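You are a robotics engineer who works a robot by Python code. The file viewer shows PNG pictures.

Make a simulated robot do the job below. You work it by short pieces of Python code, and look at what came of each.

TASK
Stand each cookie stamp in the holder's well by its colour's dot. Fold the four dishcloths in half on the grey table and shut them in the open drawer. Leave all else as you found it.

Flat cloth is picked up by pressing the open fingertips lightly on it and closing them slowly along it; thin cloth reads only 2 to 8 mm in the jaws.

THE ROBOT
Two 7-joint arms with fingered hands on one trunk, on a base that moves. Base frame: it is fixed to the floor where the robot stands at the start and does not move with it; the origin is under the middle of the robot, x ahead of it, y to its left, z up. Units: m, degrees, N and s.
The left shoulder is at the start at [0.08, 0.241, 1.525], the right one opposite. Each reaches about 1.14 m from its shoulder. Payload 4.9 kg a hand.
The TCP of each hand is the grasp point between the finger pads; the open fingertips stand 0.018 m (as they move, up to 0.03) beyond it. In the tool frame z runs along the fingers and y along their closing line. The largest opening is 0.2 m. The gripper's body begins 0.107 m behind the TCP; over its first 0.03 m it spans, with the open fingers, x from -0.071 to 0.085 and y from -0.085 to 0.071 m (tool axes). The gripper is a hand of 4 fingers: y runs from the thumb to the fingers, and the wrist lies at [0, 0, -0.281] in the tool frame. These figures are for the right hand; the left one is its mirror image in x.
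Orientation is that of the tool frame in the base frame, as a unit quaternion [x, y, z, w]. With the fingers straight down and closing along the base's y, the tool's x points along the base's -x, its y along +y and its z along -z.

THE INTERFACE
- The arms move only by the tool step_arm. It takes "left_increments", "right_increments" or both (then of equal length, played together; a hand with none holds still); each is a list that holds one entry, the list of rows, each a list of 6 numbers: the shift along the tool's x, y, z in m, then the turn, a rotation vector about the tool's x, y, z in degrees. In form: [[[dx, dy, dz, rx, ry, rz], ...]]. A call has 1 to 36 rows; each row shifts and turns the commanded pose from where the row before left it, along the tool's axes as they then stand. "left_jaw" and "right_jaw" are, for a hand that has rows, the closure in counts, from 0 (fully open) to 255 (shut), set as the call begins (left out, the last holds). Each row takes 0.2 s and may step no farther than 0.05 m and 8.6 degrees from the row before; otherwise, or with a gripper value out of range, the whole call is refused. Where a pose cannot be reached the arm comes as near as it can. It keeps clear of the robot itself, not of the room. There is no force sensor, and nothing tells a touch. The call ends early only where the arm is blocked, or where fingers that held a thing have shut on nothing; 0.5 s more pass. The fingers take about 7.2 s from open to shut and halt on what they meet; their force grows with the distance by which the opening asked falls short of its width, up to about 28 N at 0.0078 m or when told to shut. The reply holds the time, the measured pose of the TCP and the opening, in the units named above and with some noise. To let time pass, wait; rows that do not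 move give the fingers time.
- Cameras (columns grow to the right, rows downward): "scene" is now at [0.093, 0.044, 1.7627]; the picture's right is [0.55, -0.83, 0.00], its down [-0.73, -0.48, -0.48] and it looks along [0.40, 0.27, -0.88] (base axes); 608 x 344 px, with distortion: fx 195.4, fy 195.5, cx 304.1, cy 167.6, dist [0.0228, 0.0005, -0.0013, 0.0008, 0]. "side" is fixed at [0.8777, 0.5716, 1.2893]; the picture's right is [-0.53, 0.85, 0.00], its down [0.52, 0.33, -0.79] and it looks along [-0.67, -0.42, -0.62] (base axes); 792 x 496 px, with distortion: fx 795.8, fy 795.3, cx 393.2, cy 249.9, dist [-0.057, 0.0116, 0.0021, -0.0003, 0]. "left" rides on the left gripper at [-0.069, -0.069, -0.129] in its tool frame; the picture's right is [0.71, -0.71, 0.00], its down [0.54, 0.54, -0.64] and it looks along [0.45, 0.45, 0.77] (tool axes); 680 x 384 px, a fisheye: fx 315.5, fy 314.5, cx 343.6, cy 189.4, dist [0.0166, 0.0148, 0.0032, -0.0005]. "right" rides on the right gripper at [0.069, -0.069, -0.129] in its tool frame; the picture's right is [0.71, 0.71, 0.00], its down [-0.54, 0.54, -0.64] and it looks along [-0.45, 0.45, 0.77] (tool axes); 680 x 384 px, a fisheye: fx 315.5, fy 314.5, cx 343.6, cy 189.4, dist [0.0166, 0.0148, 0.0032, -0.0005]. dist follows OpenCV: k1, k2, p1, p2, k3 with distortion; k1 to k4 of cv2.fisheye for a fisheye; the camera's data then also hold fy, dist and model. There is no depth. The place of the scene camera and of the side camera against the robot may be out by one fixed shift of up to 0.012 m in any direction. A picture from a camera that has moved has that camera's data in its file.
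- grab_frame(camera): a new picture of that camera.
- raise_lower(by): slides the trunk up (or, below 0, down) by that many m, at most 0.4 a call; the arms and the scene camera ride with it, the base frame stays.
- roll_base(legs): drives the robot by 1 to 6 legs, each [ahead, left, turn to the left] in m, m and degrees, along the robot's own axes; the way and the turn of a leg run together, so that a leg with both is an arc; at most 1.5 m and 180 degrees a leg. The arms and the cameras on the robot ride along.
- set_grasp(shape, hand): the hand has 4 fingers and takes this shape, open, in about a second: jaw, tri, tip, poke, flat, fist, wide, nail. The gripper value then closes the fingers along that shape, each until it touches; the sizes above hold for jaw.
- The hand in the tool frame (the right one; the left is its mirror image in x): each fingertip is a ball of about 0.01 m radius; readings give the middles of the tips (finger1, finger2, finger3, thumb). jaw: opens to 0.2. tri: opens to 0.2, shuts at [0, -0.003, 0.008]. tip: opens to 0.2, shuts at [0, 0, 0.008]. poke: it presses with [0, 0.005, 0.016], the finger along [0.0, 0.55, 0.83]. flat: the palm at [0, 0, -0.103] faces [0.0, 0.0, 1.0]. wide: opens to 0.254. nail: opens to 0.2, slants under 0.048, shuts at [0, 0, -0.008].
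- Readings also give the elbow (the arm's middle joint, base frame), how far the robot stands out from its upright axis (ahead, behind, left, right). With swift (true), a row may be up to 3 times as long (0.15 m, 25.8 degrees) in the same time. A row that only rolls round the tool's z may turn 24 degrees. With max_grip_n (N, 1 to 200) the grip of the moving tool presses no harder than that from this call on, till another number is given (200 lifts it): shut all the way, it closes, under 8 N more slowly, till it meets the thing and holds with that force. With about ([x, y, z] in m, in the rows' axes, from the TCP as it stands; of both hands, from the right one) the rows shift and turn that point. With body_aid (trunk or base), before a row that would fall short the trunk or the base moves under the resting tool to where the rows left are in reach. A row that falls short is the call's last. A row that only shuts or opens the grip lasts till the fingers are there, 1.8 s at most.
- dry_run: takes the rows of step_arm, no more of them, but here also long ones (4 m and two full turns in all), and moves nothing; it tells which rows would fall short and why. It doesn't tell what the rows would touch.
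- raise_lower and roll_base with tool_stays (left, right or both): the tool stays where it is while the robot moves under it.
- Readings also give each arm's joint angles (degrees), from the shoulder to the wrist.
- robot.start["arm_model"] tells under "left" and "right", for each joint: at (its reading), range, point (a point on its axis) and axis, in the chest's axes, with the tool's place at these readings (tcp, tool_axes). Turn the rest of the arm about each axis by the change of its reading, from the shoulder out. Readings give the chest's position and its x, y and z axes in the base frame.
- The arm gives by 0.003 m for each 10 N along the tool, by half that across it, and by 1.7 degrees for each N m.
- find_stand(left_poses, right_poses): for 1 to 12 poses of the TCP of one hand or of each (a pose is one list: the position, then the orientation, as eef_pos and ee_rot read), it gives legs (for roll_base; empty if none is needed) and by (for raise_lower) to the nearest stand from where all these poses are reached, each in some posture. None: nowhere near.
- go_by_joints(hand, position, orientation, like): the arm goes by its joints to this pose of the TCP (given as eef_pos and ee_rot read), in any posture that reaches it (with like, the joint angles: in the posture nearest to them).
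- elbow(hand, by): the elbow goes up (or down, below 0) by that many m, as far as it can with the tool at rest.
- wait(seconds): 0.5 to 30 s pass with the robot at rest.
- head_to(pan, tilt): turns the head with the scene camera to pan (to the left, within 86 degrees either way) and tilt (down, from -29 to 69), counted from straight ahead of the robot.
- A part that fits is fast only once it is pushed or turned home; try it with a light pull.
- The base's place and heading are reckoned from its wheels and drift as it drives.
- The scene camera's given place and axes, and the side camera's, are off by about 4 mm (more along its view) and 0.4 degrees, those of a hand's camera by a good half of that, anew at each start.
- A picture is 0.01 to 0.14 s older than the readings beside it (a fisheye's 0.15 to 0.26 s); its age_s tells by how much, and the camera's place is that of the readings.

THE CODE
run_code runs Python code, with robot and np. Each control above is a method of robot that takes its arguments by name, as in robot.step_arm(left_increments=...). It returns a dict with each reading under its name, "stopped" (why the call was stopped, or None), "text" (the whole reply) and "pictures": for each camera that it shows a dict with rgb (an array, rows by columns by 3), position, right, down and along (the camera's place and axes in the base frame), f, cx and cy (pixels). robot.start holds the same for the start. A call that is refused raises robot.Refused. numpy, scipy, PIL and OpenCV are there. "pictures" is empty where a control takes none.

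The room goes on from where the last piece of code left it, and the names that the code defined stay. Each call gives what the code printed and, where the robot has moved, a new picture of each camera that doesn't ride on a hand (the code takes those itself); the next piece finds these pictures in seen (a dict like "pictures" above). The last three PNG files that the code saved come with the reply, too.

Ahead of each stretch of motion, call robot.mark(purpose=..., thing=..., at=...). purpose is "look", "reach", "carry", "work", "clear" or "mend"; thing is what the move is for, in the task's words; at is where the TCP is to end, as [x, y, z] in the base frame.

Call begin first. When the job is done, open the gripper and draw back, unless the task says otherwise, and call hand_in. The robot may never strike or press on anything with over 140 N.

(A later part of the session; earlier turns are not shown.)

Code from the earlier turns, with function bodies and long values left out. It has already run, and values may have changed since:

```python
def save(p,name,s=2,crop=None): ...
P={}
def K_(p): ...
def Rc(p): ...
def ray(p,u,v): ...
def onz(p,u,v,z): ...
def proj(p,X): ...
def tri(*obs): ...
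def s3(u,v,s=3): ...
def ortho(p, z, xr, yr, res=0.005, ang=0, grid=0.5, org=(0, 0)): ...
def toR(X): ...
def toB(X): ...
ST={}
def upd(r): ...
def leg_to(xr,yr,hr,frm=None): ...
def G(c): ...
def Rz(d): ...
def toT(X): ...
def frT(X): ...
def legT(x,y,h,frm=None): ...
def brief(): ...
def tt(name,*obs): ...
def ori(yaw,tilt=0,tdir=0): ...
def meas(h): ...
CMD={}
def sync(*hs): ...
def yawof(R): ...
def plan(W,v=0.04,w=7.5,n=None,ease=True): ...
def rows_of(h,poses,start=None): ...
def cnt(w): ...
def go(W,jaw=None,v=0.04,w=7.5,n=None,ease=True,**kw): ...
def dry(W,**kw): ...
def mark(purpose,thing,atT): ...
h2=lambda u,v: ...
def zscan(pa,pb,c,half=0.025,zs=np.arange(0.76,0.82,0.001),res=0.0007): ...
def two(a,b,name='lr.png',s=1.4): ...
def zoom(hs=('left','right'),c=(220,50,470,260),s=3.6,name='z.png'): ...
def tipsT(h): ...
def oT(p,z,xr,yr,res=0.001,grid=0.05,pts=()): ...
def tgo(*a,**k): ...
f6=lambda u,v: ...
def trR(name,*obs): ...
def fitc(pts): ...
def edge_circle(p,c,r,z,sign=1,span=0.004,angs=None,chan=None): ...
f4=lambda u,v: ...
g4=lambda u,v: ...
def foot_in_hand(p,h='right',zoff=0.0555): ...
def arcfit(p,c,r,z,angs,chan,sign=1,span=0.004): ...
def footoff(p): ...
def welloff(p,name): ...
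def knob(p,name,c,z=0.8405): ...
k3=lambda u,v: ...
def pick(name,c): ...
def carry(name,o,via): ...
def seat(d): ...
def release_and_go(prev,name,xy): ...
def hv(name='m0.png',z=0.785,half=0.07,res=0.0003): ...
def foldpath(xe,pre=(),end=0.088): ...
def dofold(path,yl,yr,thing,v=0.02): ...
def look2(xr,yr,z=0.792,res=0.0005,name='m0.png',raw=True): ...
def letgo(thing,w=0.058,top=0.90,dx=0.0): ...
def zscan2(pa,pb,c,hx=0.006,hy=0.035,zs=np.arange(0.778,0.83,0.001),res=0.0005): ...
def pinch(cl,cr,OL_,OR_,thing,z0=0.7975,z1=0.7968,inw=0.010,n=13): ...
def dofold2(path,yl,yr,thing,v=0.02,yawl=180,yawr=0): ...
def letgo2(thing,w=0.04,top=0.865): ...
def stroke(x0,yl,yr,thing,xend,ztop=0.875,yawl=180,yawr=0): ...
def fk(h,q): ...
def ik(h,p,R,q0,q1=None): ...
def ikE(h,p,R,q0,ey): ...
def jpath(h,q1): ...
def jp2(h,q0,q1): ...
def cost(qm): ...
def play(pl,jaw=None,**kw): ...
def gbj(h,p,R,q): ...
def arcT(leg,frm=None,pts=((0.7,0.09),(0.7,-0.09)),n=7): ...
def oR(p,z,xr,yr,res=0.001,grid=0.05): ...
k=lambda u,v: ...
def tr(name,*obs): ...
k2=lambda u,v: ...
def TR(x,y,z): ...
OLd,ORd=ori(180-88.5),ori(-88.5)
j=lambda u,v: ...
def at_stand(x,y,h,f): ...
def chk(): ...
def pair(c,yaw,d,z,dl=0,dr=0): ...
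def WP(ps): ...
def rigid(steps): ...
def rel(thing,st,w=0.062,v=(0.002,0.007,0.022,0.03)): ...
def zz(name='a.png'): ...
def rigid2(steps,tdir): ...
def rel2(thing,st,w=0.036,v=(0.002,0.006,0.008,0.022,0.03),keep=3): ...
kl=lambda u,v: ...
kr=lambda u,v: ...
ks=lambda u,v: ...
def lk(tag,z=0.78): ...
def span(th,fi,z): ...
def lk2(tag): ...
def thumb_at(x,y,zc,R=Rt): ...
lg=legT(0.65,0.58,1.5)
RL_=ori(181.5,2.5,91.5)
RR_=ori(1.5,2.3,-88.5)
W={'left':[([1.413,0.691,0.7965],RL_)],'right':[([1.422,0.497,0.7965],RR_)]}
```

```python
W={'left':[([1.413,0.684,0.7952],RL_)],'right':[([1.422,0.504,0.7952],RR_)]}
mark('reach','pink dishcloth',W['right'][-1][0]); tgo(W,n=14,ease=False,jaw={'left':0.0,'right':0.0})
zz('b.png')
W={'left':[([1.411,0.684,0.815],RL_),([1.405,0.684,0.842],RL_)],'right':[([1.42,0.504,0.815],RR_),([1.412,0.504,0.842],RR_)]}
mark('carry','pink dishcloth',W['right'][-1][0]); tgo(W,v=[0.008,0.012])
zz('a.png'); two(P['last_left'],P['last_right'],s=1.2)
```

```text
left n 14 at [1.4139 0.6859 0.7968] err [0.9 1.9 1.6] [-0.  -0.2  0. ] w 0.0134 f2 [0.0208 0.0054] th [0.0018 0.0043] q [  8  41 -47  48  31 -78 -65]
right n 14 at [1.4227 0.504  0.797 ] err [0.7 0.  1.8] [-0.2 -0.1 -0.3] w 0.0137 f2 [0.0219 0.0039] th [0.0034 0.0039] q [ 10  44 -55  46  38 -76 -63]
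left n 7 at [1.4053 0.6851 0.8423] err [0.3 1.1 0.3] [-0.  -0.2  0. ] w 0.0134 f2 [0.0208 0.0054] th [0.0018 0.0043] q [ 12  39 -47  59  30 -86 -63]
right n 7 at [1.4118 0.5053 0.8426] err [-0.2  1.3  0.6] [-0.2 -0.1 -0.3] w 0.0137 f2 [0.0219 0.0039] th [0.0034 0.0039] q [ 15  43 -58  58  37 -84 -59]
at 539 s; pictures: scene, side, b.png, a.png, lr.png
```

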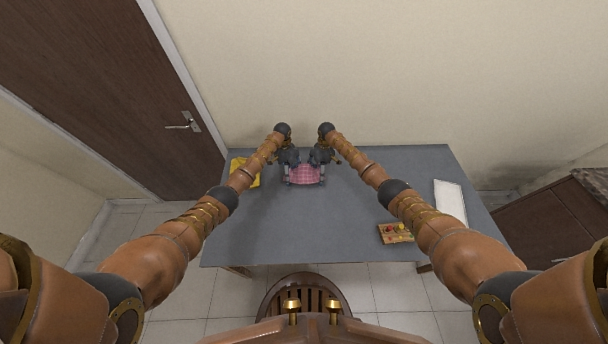

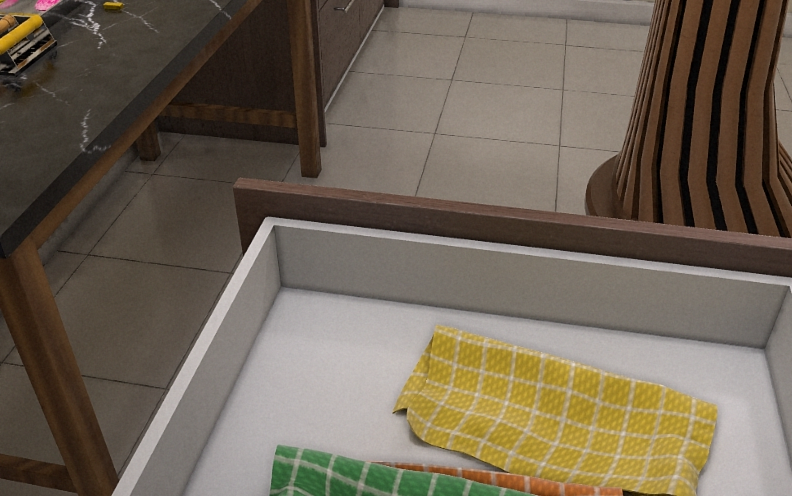

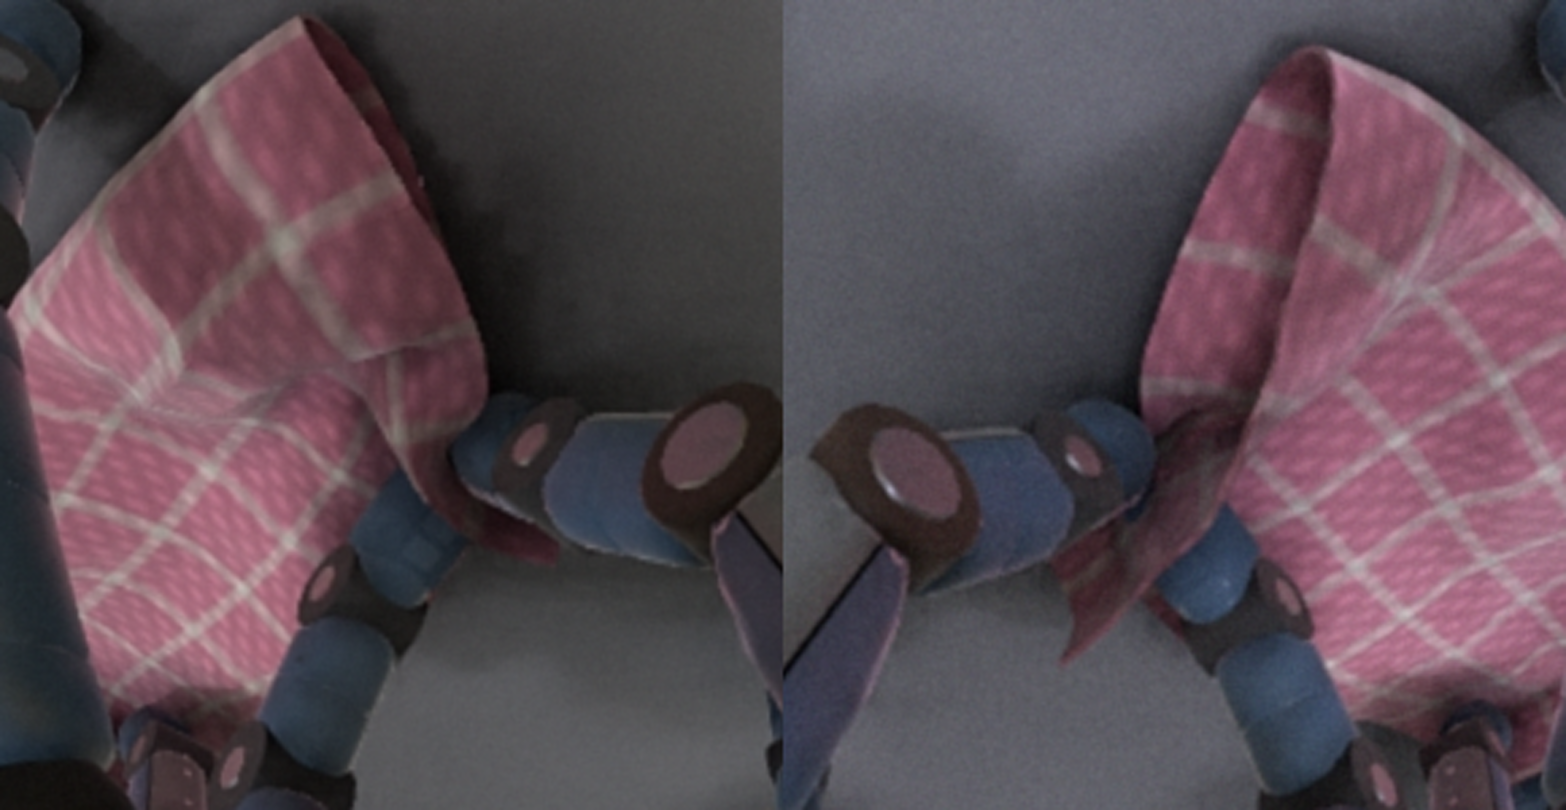

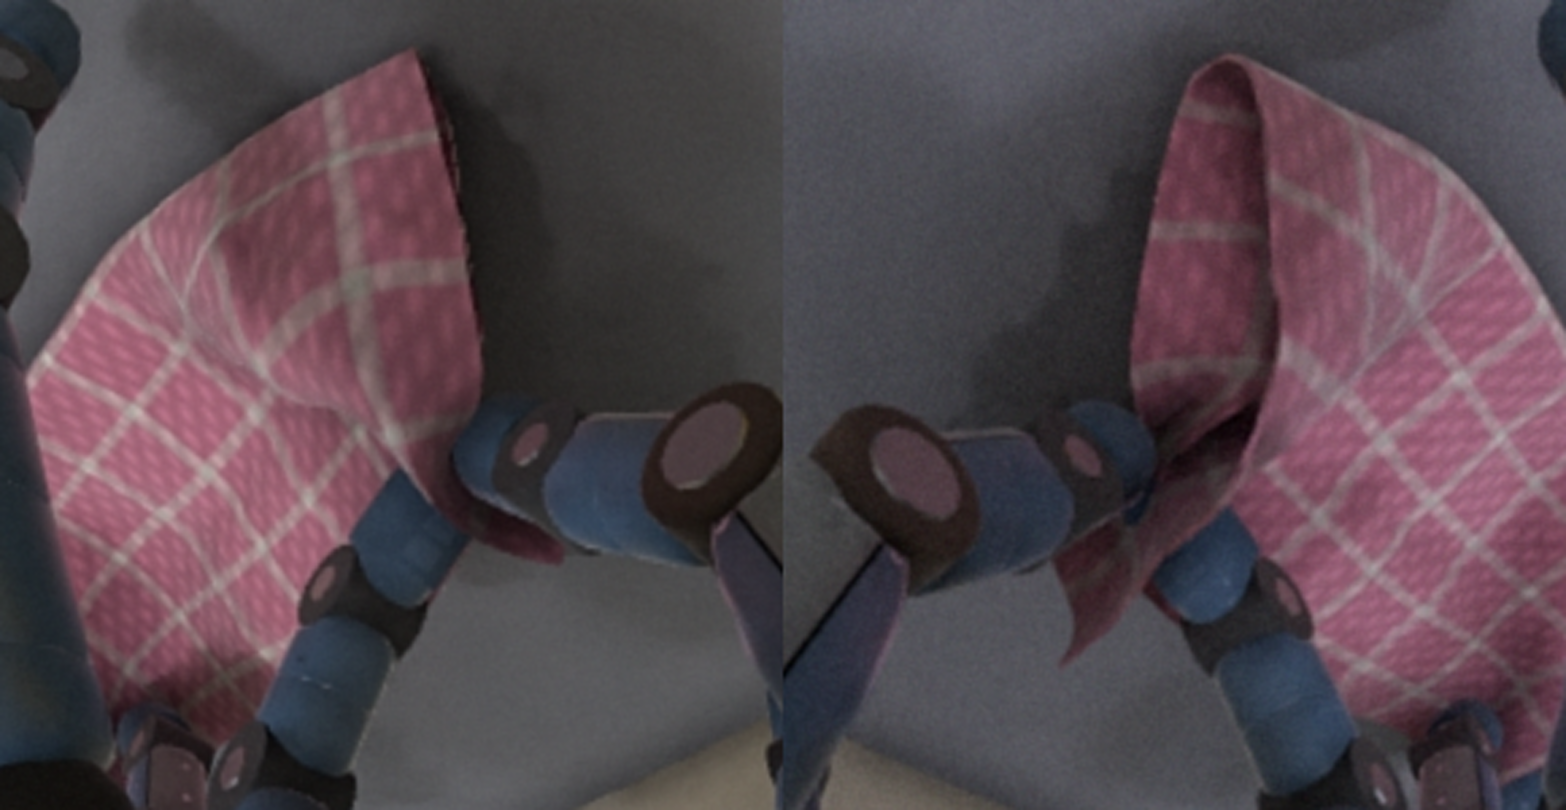

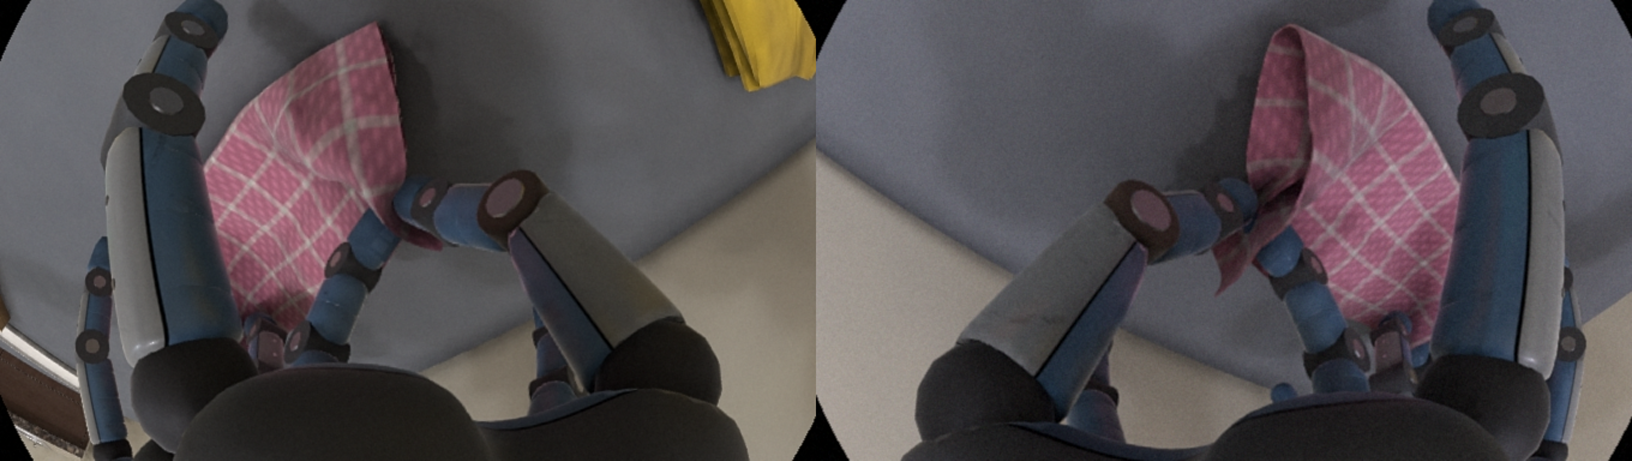

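```python
W=rigid([(1.385,0.594,0.90,0),(1.32,0.593,0.99,2)])
mark('carry','pink dishcloth',W['right'][-1][0]); tgo(W,v=0.025)
zz('a.png')
lg=legT(0.295,0.08,-88.5); print(lg); print(arcT(lg,pts=((0.675,0.09),(0.675,-0.09)),n=9))
```

```text
left n 9 at [1.3129 0.6842 0.9904] err [-0.4  1.4  0.4] [-0.3 -0.1 -0.2] w 0.0134 f2 [0.0208 0.0054] th [0.0018 0.0043] q [  22   31  -49   94   28 -112  -53]
right n 9 at [1.3267 0.5041 0.9908] err [0.  1.  0.8] [ 0.2 -0.2  0. ] w 0.0137 f2 [0.0219 0.0039] th [0.0034 0.0039] q [  27   38  -60   93   36 -108  -52]
[0.1002935649993949, -0.6657083856123054, -89.9]
[[  0.64   0.58   1.4    1.32   0.68   1.32   0.5 ]
 [  0.65   0.49  -9.84   1.33   0.47   1.3    0.29]
 [  0.64   0.41 -21.07   1.3    0.25   1.24   0.08]
 [  0.61   0.33 -32.31   1.23   0.04   1.14  -0.11]
 [  0.57   0.26 -43.55   1.12  -0.14   1.    -0.27]
 [  0.52   0.19 -54.79   0.98  -0.31   0.83  -0.41]
 [  0.45   0.14 -66.03   0.81  -0.44   0.64  -0.51]
 [  0.38   0.1  -77.26   0.61  -0.54   0.44  -0.58]
 [  0.29   0.08 -88.5    0.4   -0.59   0.22  -0.6 ]]
at 542 s; pictures: scene, side, a.png
```

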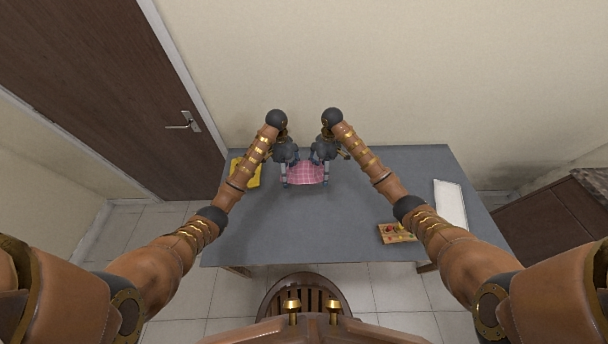

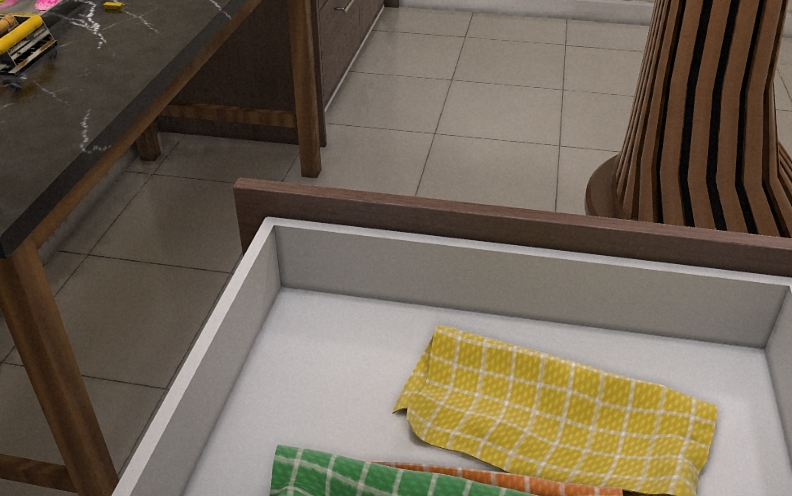

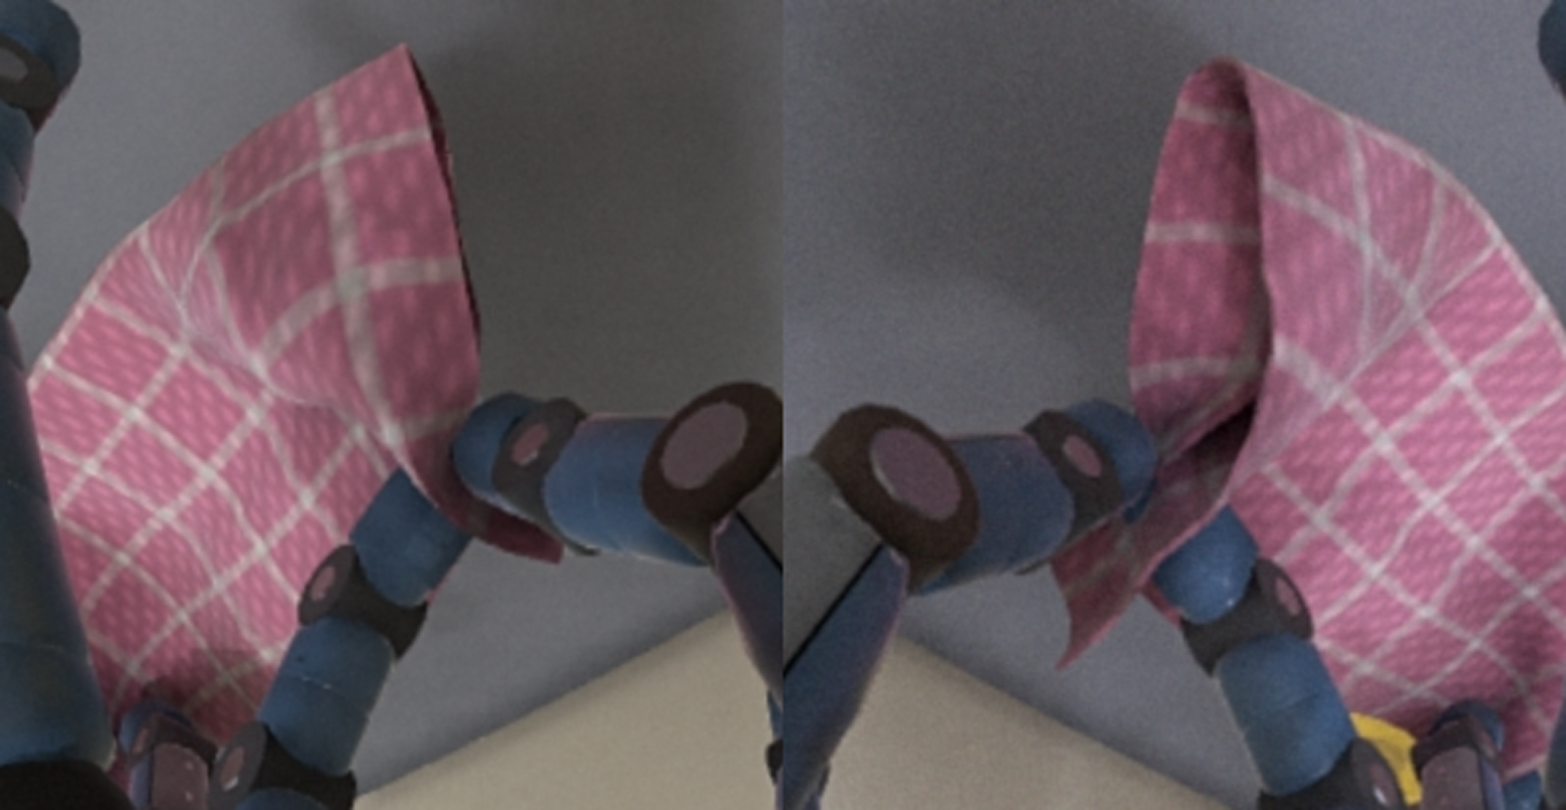

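```python
mark('carry','pink dishcloth',[0.22,-0.60,0.99])
r=upd(robot.roll_base(legs=[lg])); sync(); brief()
lk('q2')
```

```text
left T [ 0.406  -0.5833  0.9901] w 0.0132 tip q [22.0, 31.3, -49.3, 94.5, 27.6, -112.0, -53.0] elbT [ 0.61 -0.23  1.14]
right T [ 0.2266 -0.5967  0.9903] w 0.0137 tip q [26.9, 37.7, -60.2, 92.4, 36.0, -108.1, -51.5] elbT [-0.03 -0.28  1.17]
base T [0.294 0.088] -88.3 chest z 1.5085 t 546.3
at 546 s; pictures: scene, side, lr.png, b.png, a.png
```

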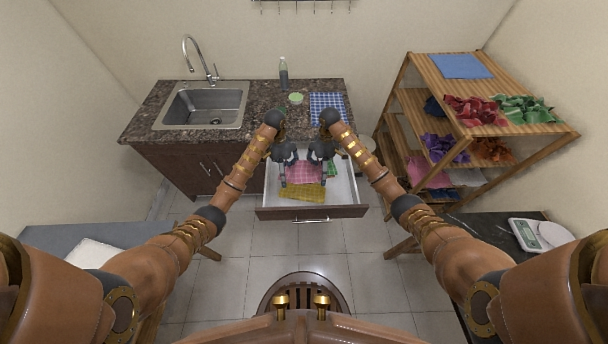

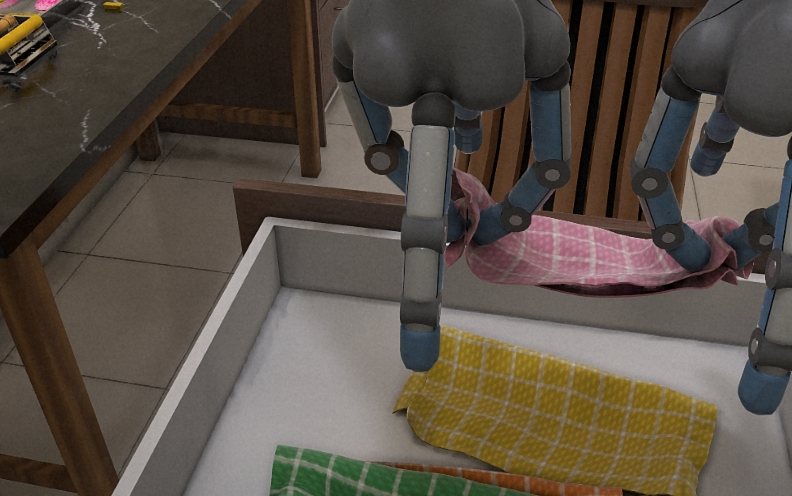

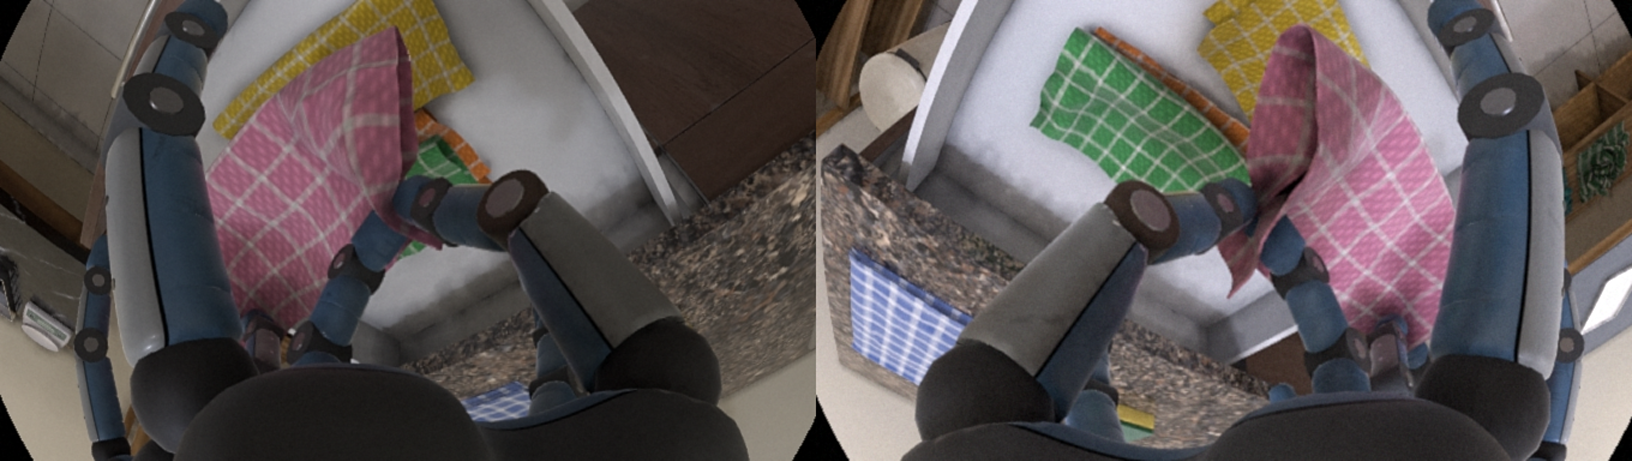

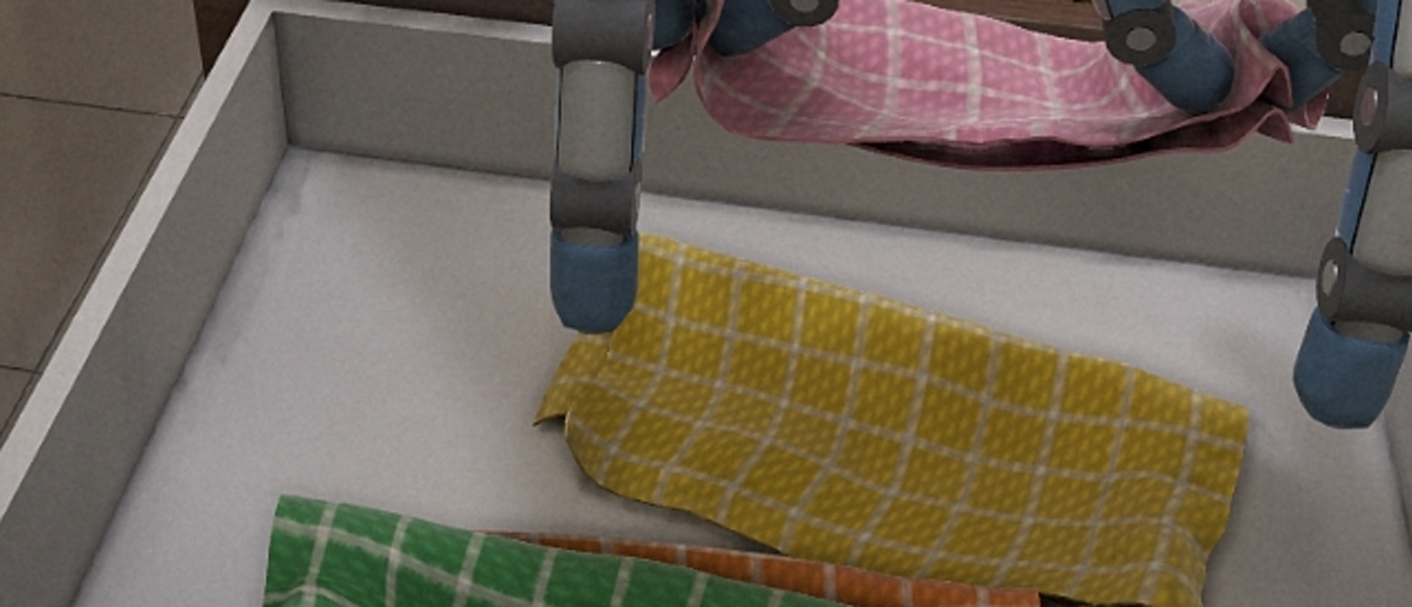

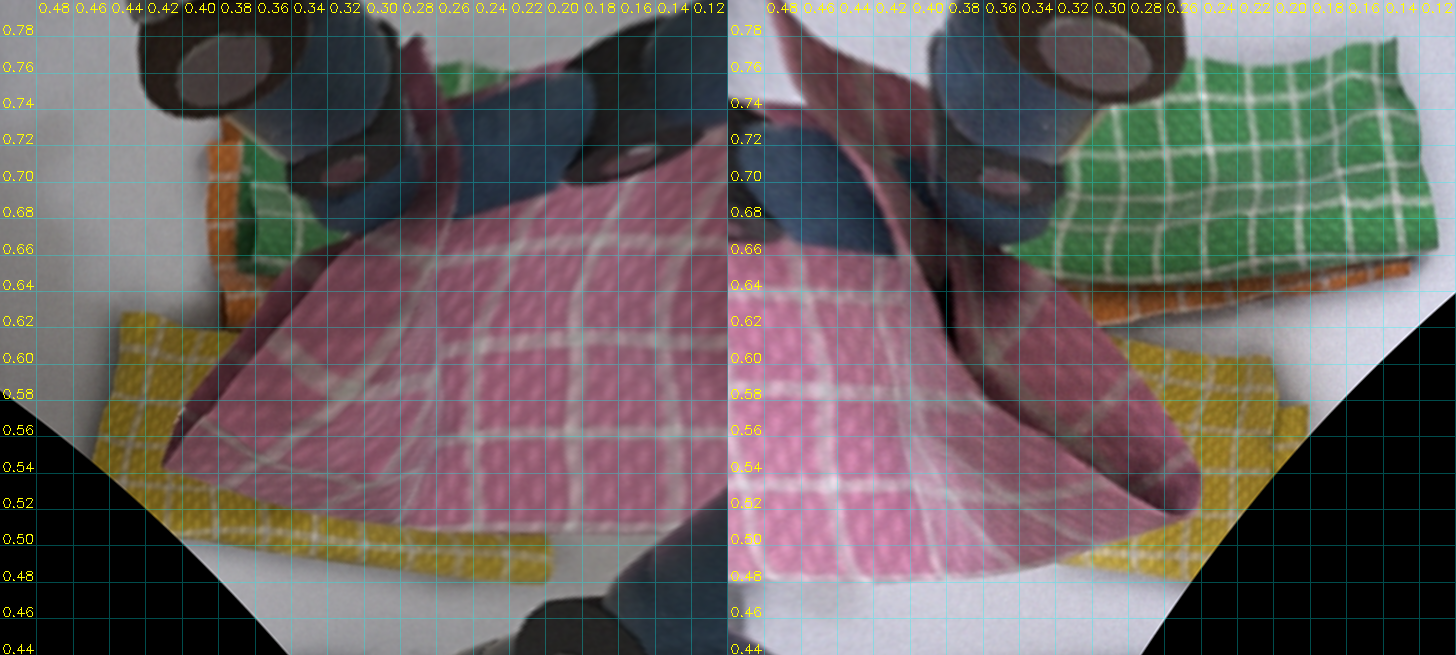

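```python
print(tipsT('left').round(3),tipsT('right').round(3))
W=rigid2([(0.316,-0.593,0.925,-2,1),(0.316,-0.595,0.868,-4,2),(0.316,-0.602,0.836,-4,3.5),(0.316,-0.609,0.815,-4,4.5)],93)
for h in W:
    for p,R in W[h]: print(h,p.round(3),(p+np.array(ST[h+'_fingertips'])@R.T).round(3)[[0,2]].tolist())
dry(W)
```

```text
[[ 0.398 -0.469  0.983]
 [ 0.384 -0.587  0.986]
 [ 0.414 -0.699  0.984]
 [ 0.404 -0.584  0.987]] [[ 0.22  -0.482  0.983]
 [ 0.248 -0.594  0.987]
 [ 0.234 -0.712  0.984]
 [ 0.23  -0.596  0.987]]
left [ 0.406 -0.589  0.925] [[0.402, -0.475, 0.916], [0.41, -0.705, 0.921]]
left [ 0.406 -0.595  0.868] [[0.406, -0.48, 0.857], [0.406, -0.711, 0.866]]
left [ 0.406 -0.602  0.836] [[0.406, -0.487, 0.822], [0.406, -0.718, 0.838]]
left [ 0.406 -0.609  0.815] [[0.406, -0.495, 0.799], [0.406, -0.725, 0.819]]
right [ 0.226 -0.597  0.925] [[0.223, -0.482, 0.916], [0.23, -0.712, 0.921]]
right [ 0.226 -0.595  0.868] [[0.227, -0.481, 0.857], [0.225, -0.711, 0.866]]
right [ 0.226 -0.602  0.836] [[0.227, -0.488, 0.822], [0.225, -0.718, 0.837]]
right [ 0.226 -0.609  0.815] [[0.227, -0.495, 0.799], [0.225, -0.725, 0.818]]
6 every row is in reach
left fingertips at the last pose, as now bent (base frame): [[0.311, 0.559, 0.8], [0.427, 0.582, 0.811], [0.526, 0.643, 0.819], [0.418, 0.599, 0.812]]
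right fingertips at the last pose, as now bent (base frame): [[0.378, 0.392, 0.799], [0.476, 0.453, 0.812], [0.592, 0.475, 0.817], [0.484, 0.436, 0.811]]
at 546 s; pictures: scene, side
```

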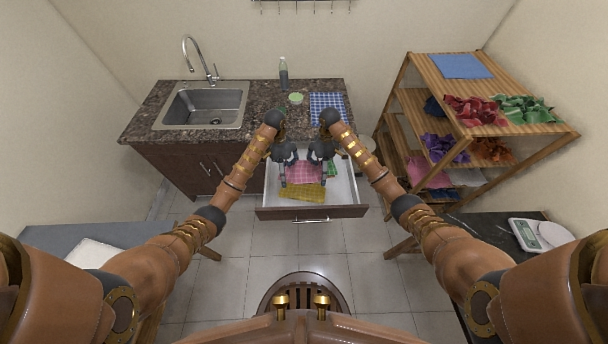

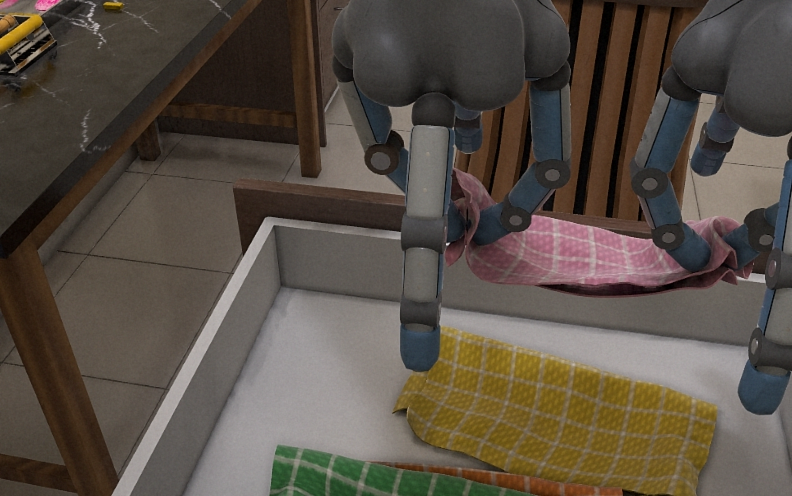

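```python
mark('carry','pink dishcloth',W['right'][-1][0]); tgo(W,v=[0.025,0.02,0.012,0.008])
lk('q3'); zz('m0.png')
```

```text
left n 13 at [ 0.4062 -0.6087  0.8155] err [ 0.2 -0.1  0.3] [ 0.2 -0.3  0.2] w 0.0132 f2 [0.0218 0.0047] th [0.0019 0.0028] q [ 21  27 -52  75  21 -87 -63]
right n 13 at [ 0.2253 -0.6098  0.8143] err [-0.8 -0.4 -0.5] [0.1 0.2 0.1] w 0.0137 f2 [0.0216 0.0042] th [0.0034 0.0039] q [ 26  31 -64  76  27 -85 -54]
at 550 s; pictures: scene, side, b.png, a.png, m0.png
```

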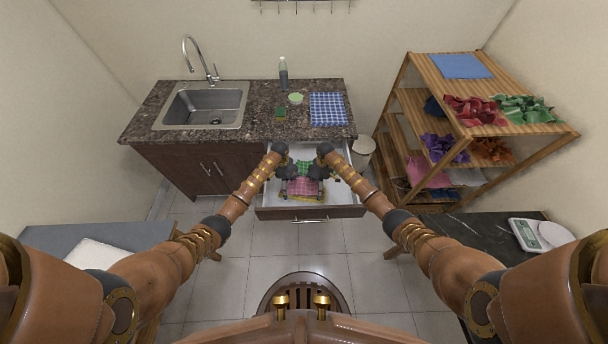

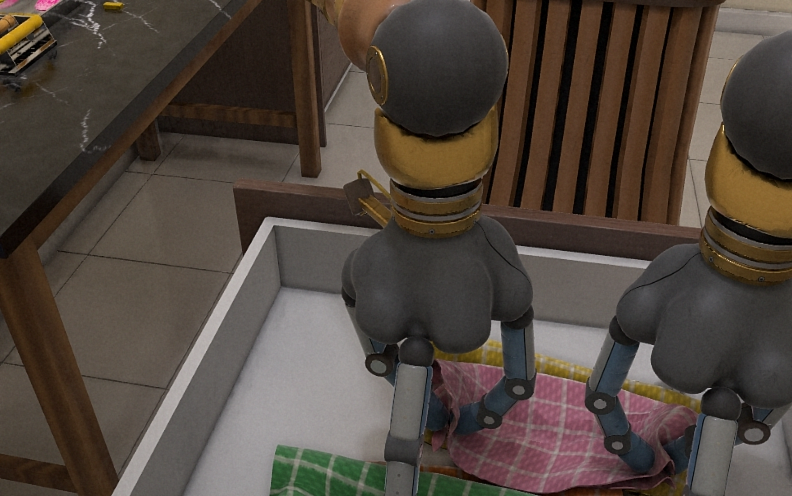

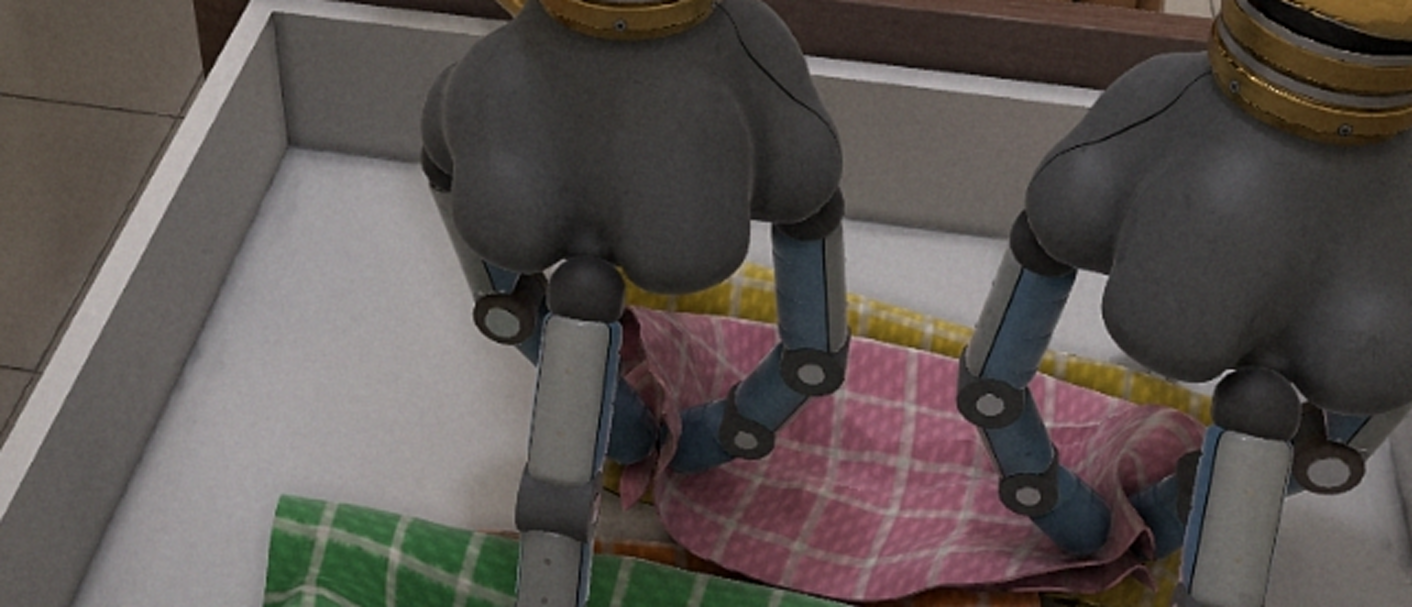

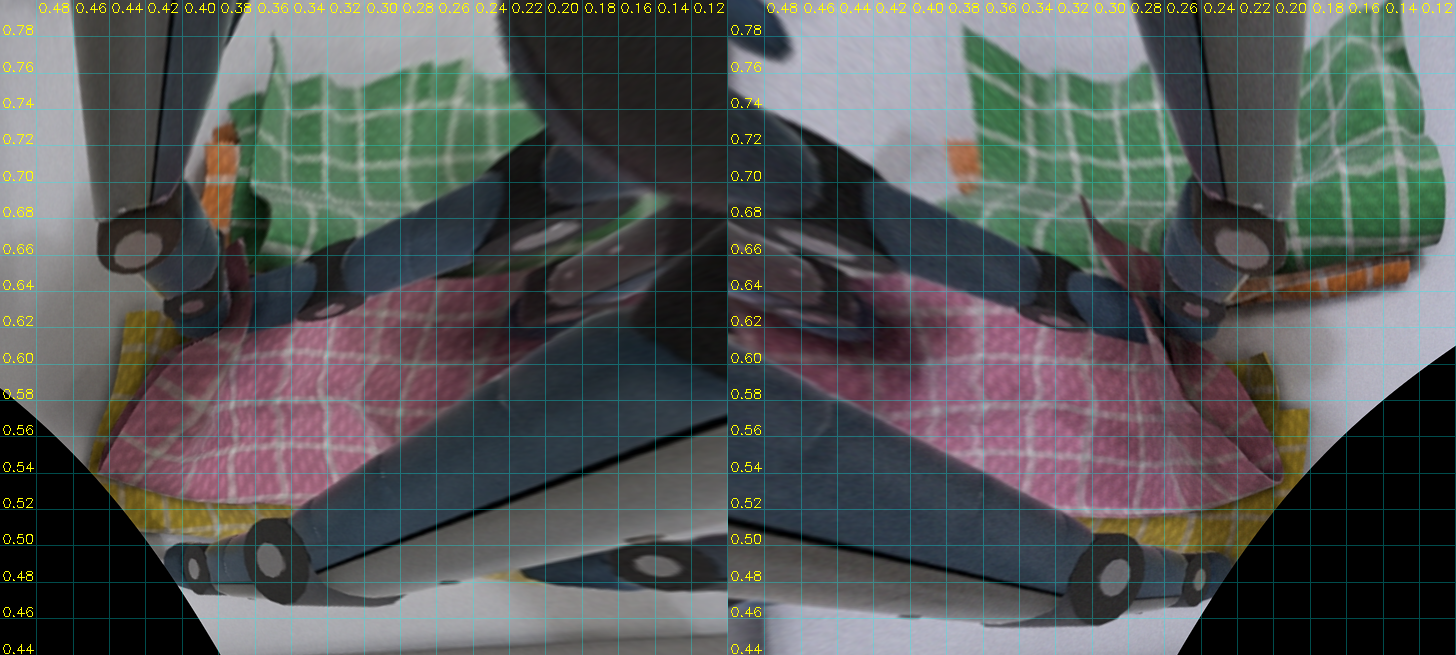

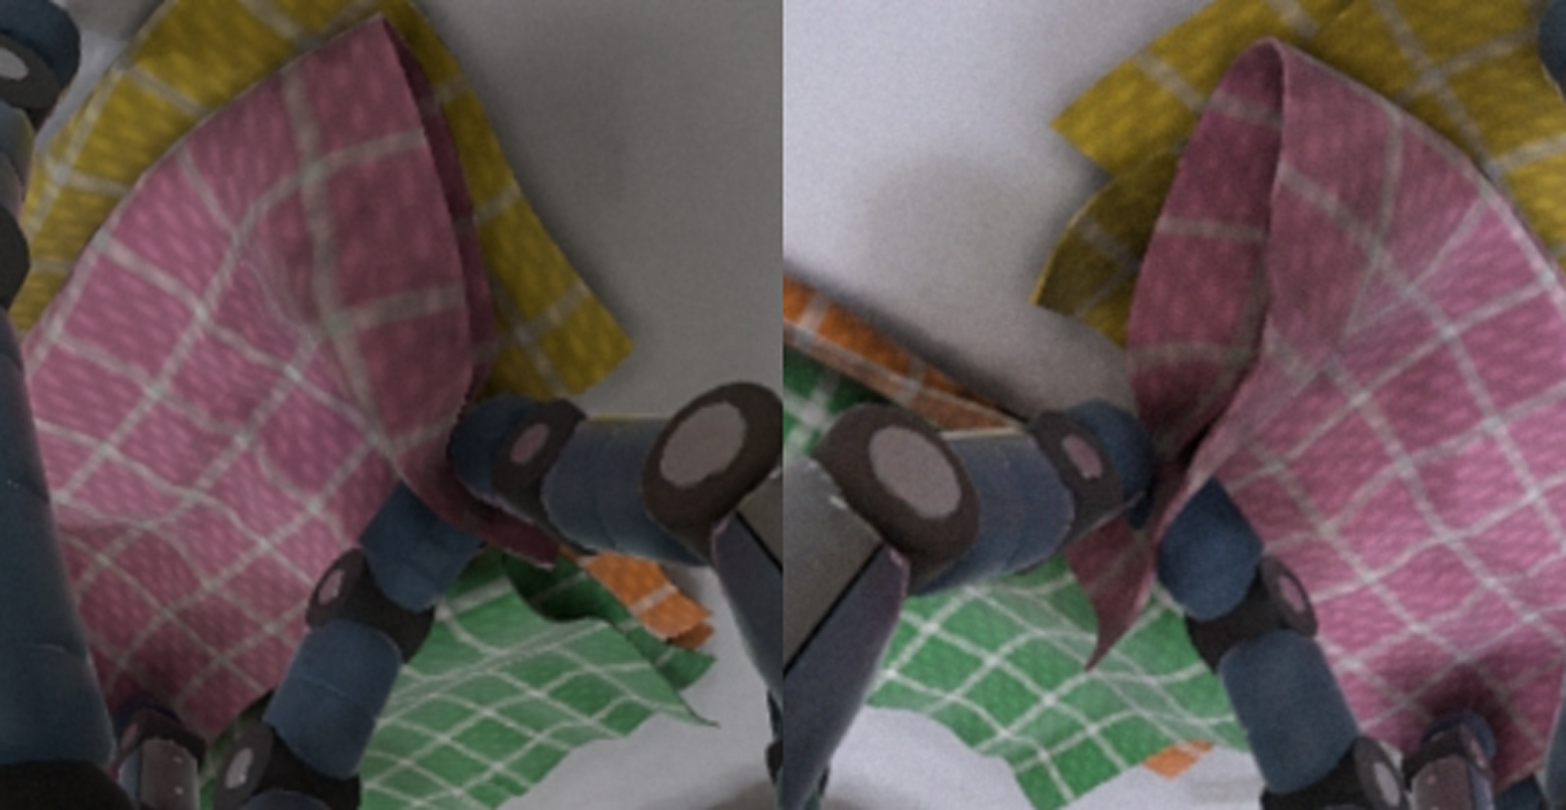

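```python
pl_,Rl_=CMD['left']; pr_,Rr_=CMD['right']
W={'left':[(pl_+[0.003,0,0.001],Rl_),(pl_+[0.014,0,0.009],Rl_)],'right':[(pr_+[-0.003,0,0.001],Rr_),(pr_+[-0.014,0,0.009],Rr_)]}
mark('clear','pink dishcloth',W['right'][-1][0]); tgo(W,v=[0.001,0.002],n=10,ease=False,jaw={'left':0.062,'right':0.062})
lk('q4'); zz('m0.png')
```

```text
left n 10 at [ 0.4198 -0.6084  0.8248] err [-0.1  0.2  0.6] [ 0.2 -0.1  0.1] w 0.0617 f2 [0.041  0.0083] th [-0.0411  0.0079] q [ 23  26 -52  77  21 -88 -64]
right n 10 at [ 0.211  -0.6093  0.8229] err [-1.1  0.1 -0.9] [0.1 0.2 0.1] w 0.0624 f2 [0.0414 0.0074] th [-0.0417  0.0086] q [ 29  30 -64  78  26 -86 -55]
at 553 s; pictures: scene, side, b.png, a.png, m0.png
```

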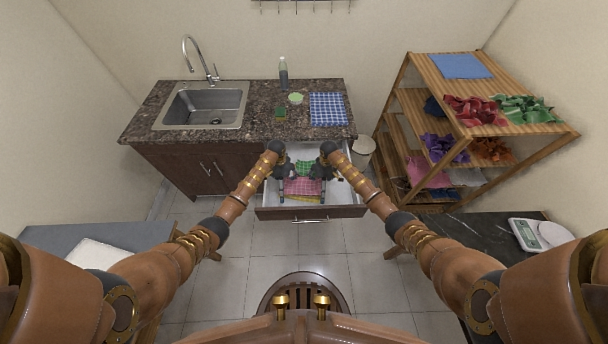

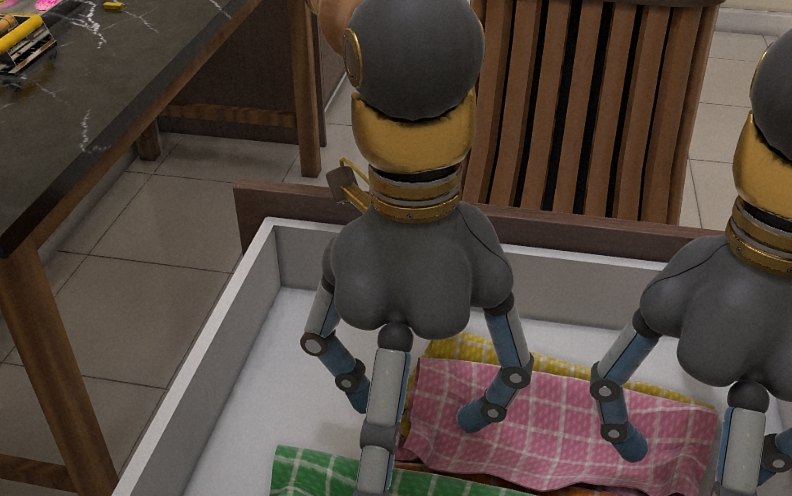

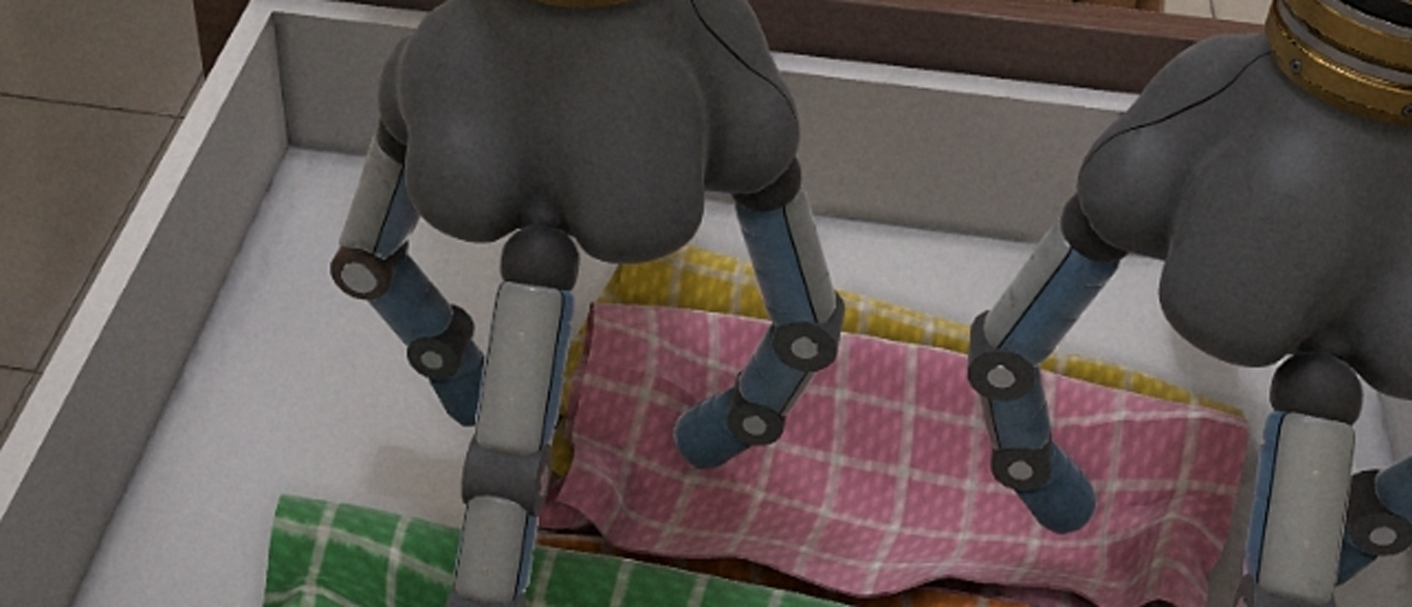

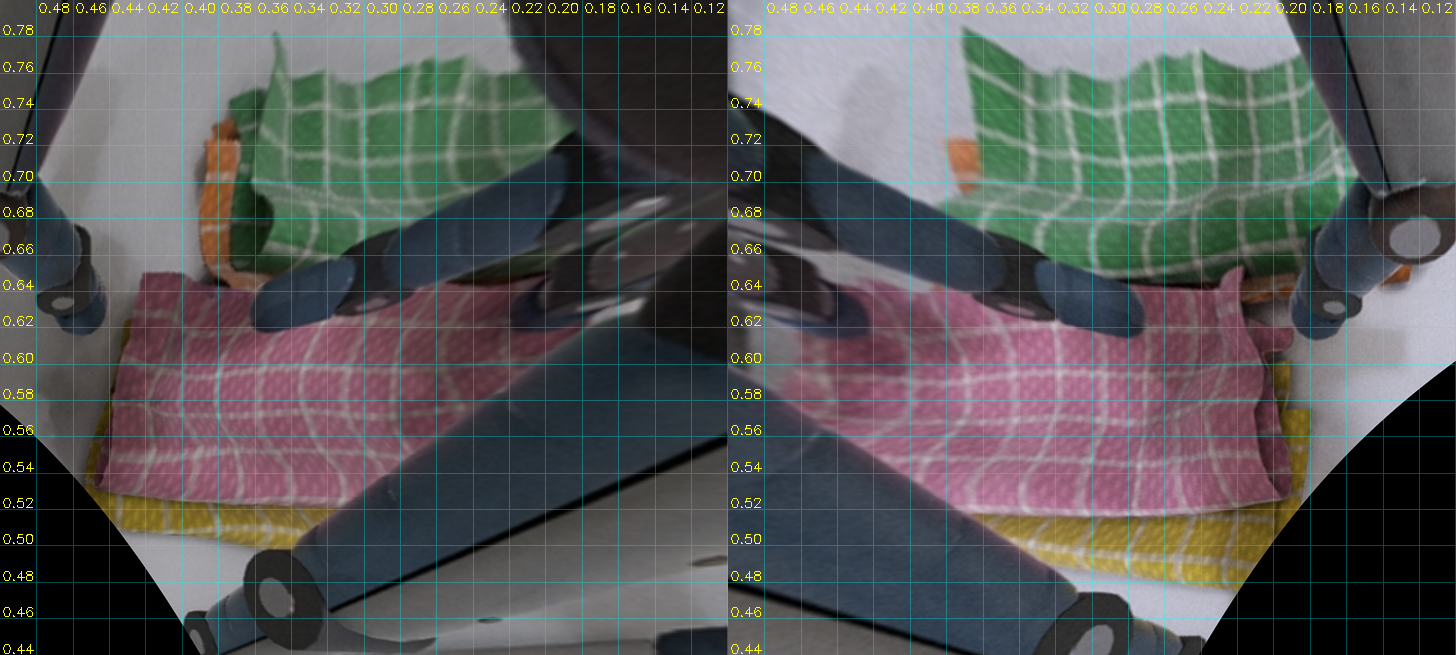

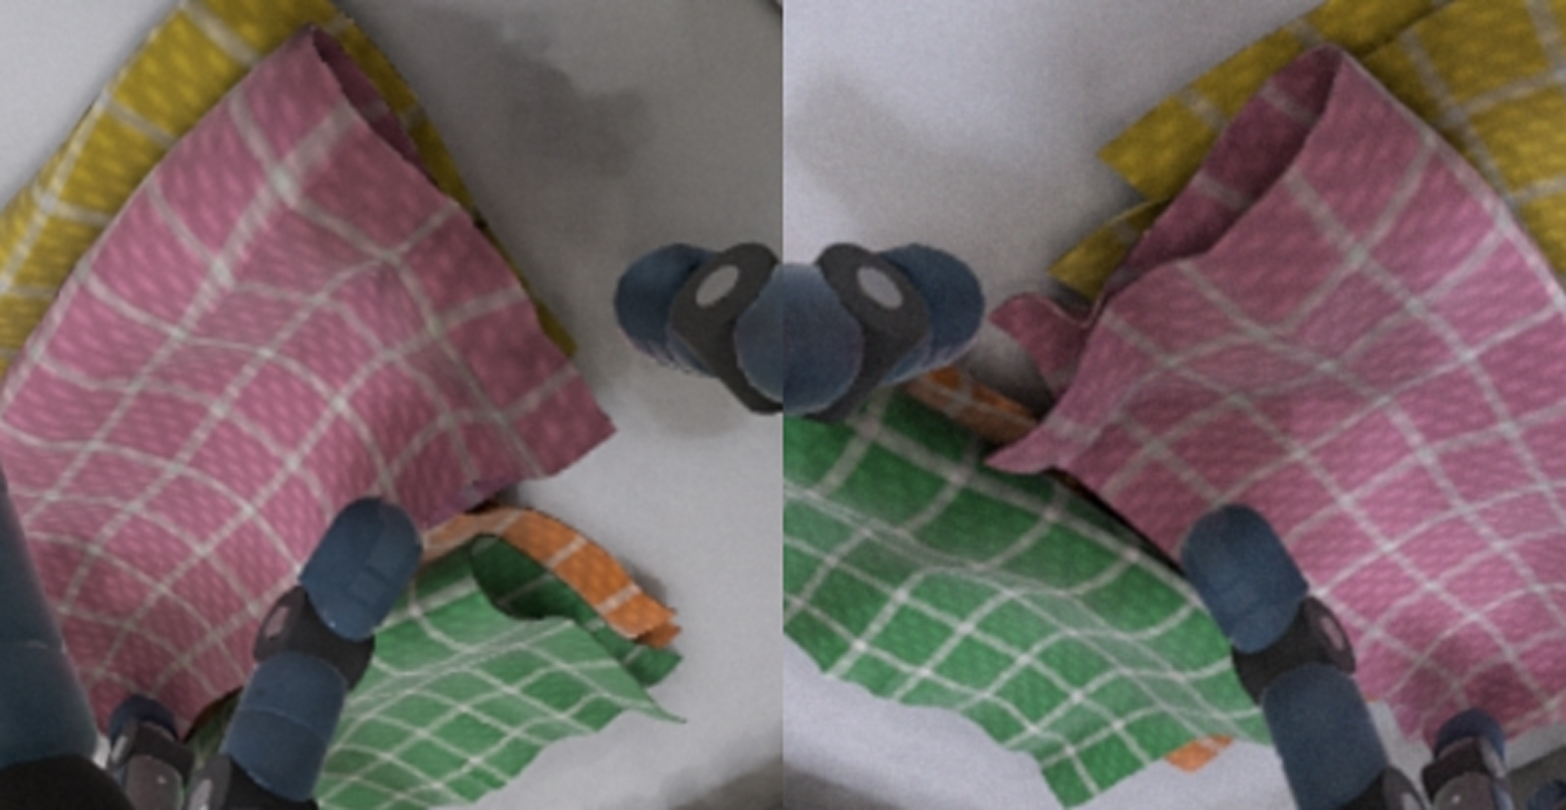

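```python
pl_,Rl_=CMD['left']; pr_,Rr_=CMD['right']
W={'left':[([pl_[0]+0.004,pl_[1]-0.002,0.872],Rl_),([0.46,-0.60,0.945],OLd)],'right':[([pr_[0]-0.004,pr_[1]-0.002,0.872],Rr_),([0.19,-0.60,0.945],ORd)]}
mark('clear','pink dishcloth',W['right'][-1][0]); tgo(W,v=[0.02,0.03])
lk('q5',0.79); P['q5scene']=G('scene')
```

```text
left n 7 at [ 0.4603 -0.6001  0.9454] err [ 0.3 -0.1  0.4] [-0.2 -0.1  0.1] w 0.0617 f2 [0.041  0.0083] th [-0.0411  0.0079] q [  26   31  -51   89   24 -108  -62]
right n 7 at [ 0.1894 -0.5993  0.9447] err [-0.6  0.7 -0.3] [-0.2 -0.1 -0. ] w 0.0624 f2 [0.0414 0.0074] th [-0.0417  0.0086] q [  31   35  -63   90   32 -105  -54]
at 555 s; pictures: scene, side, lr.png, b.png, a.png
```

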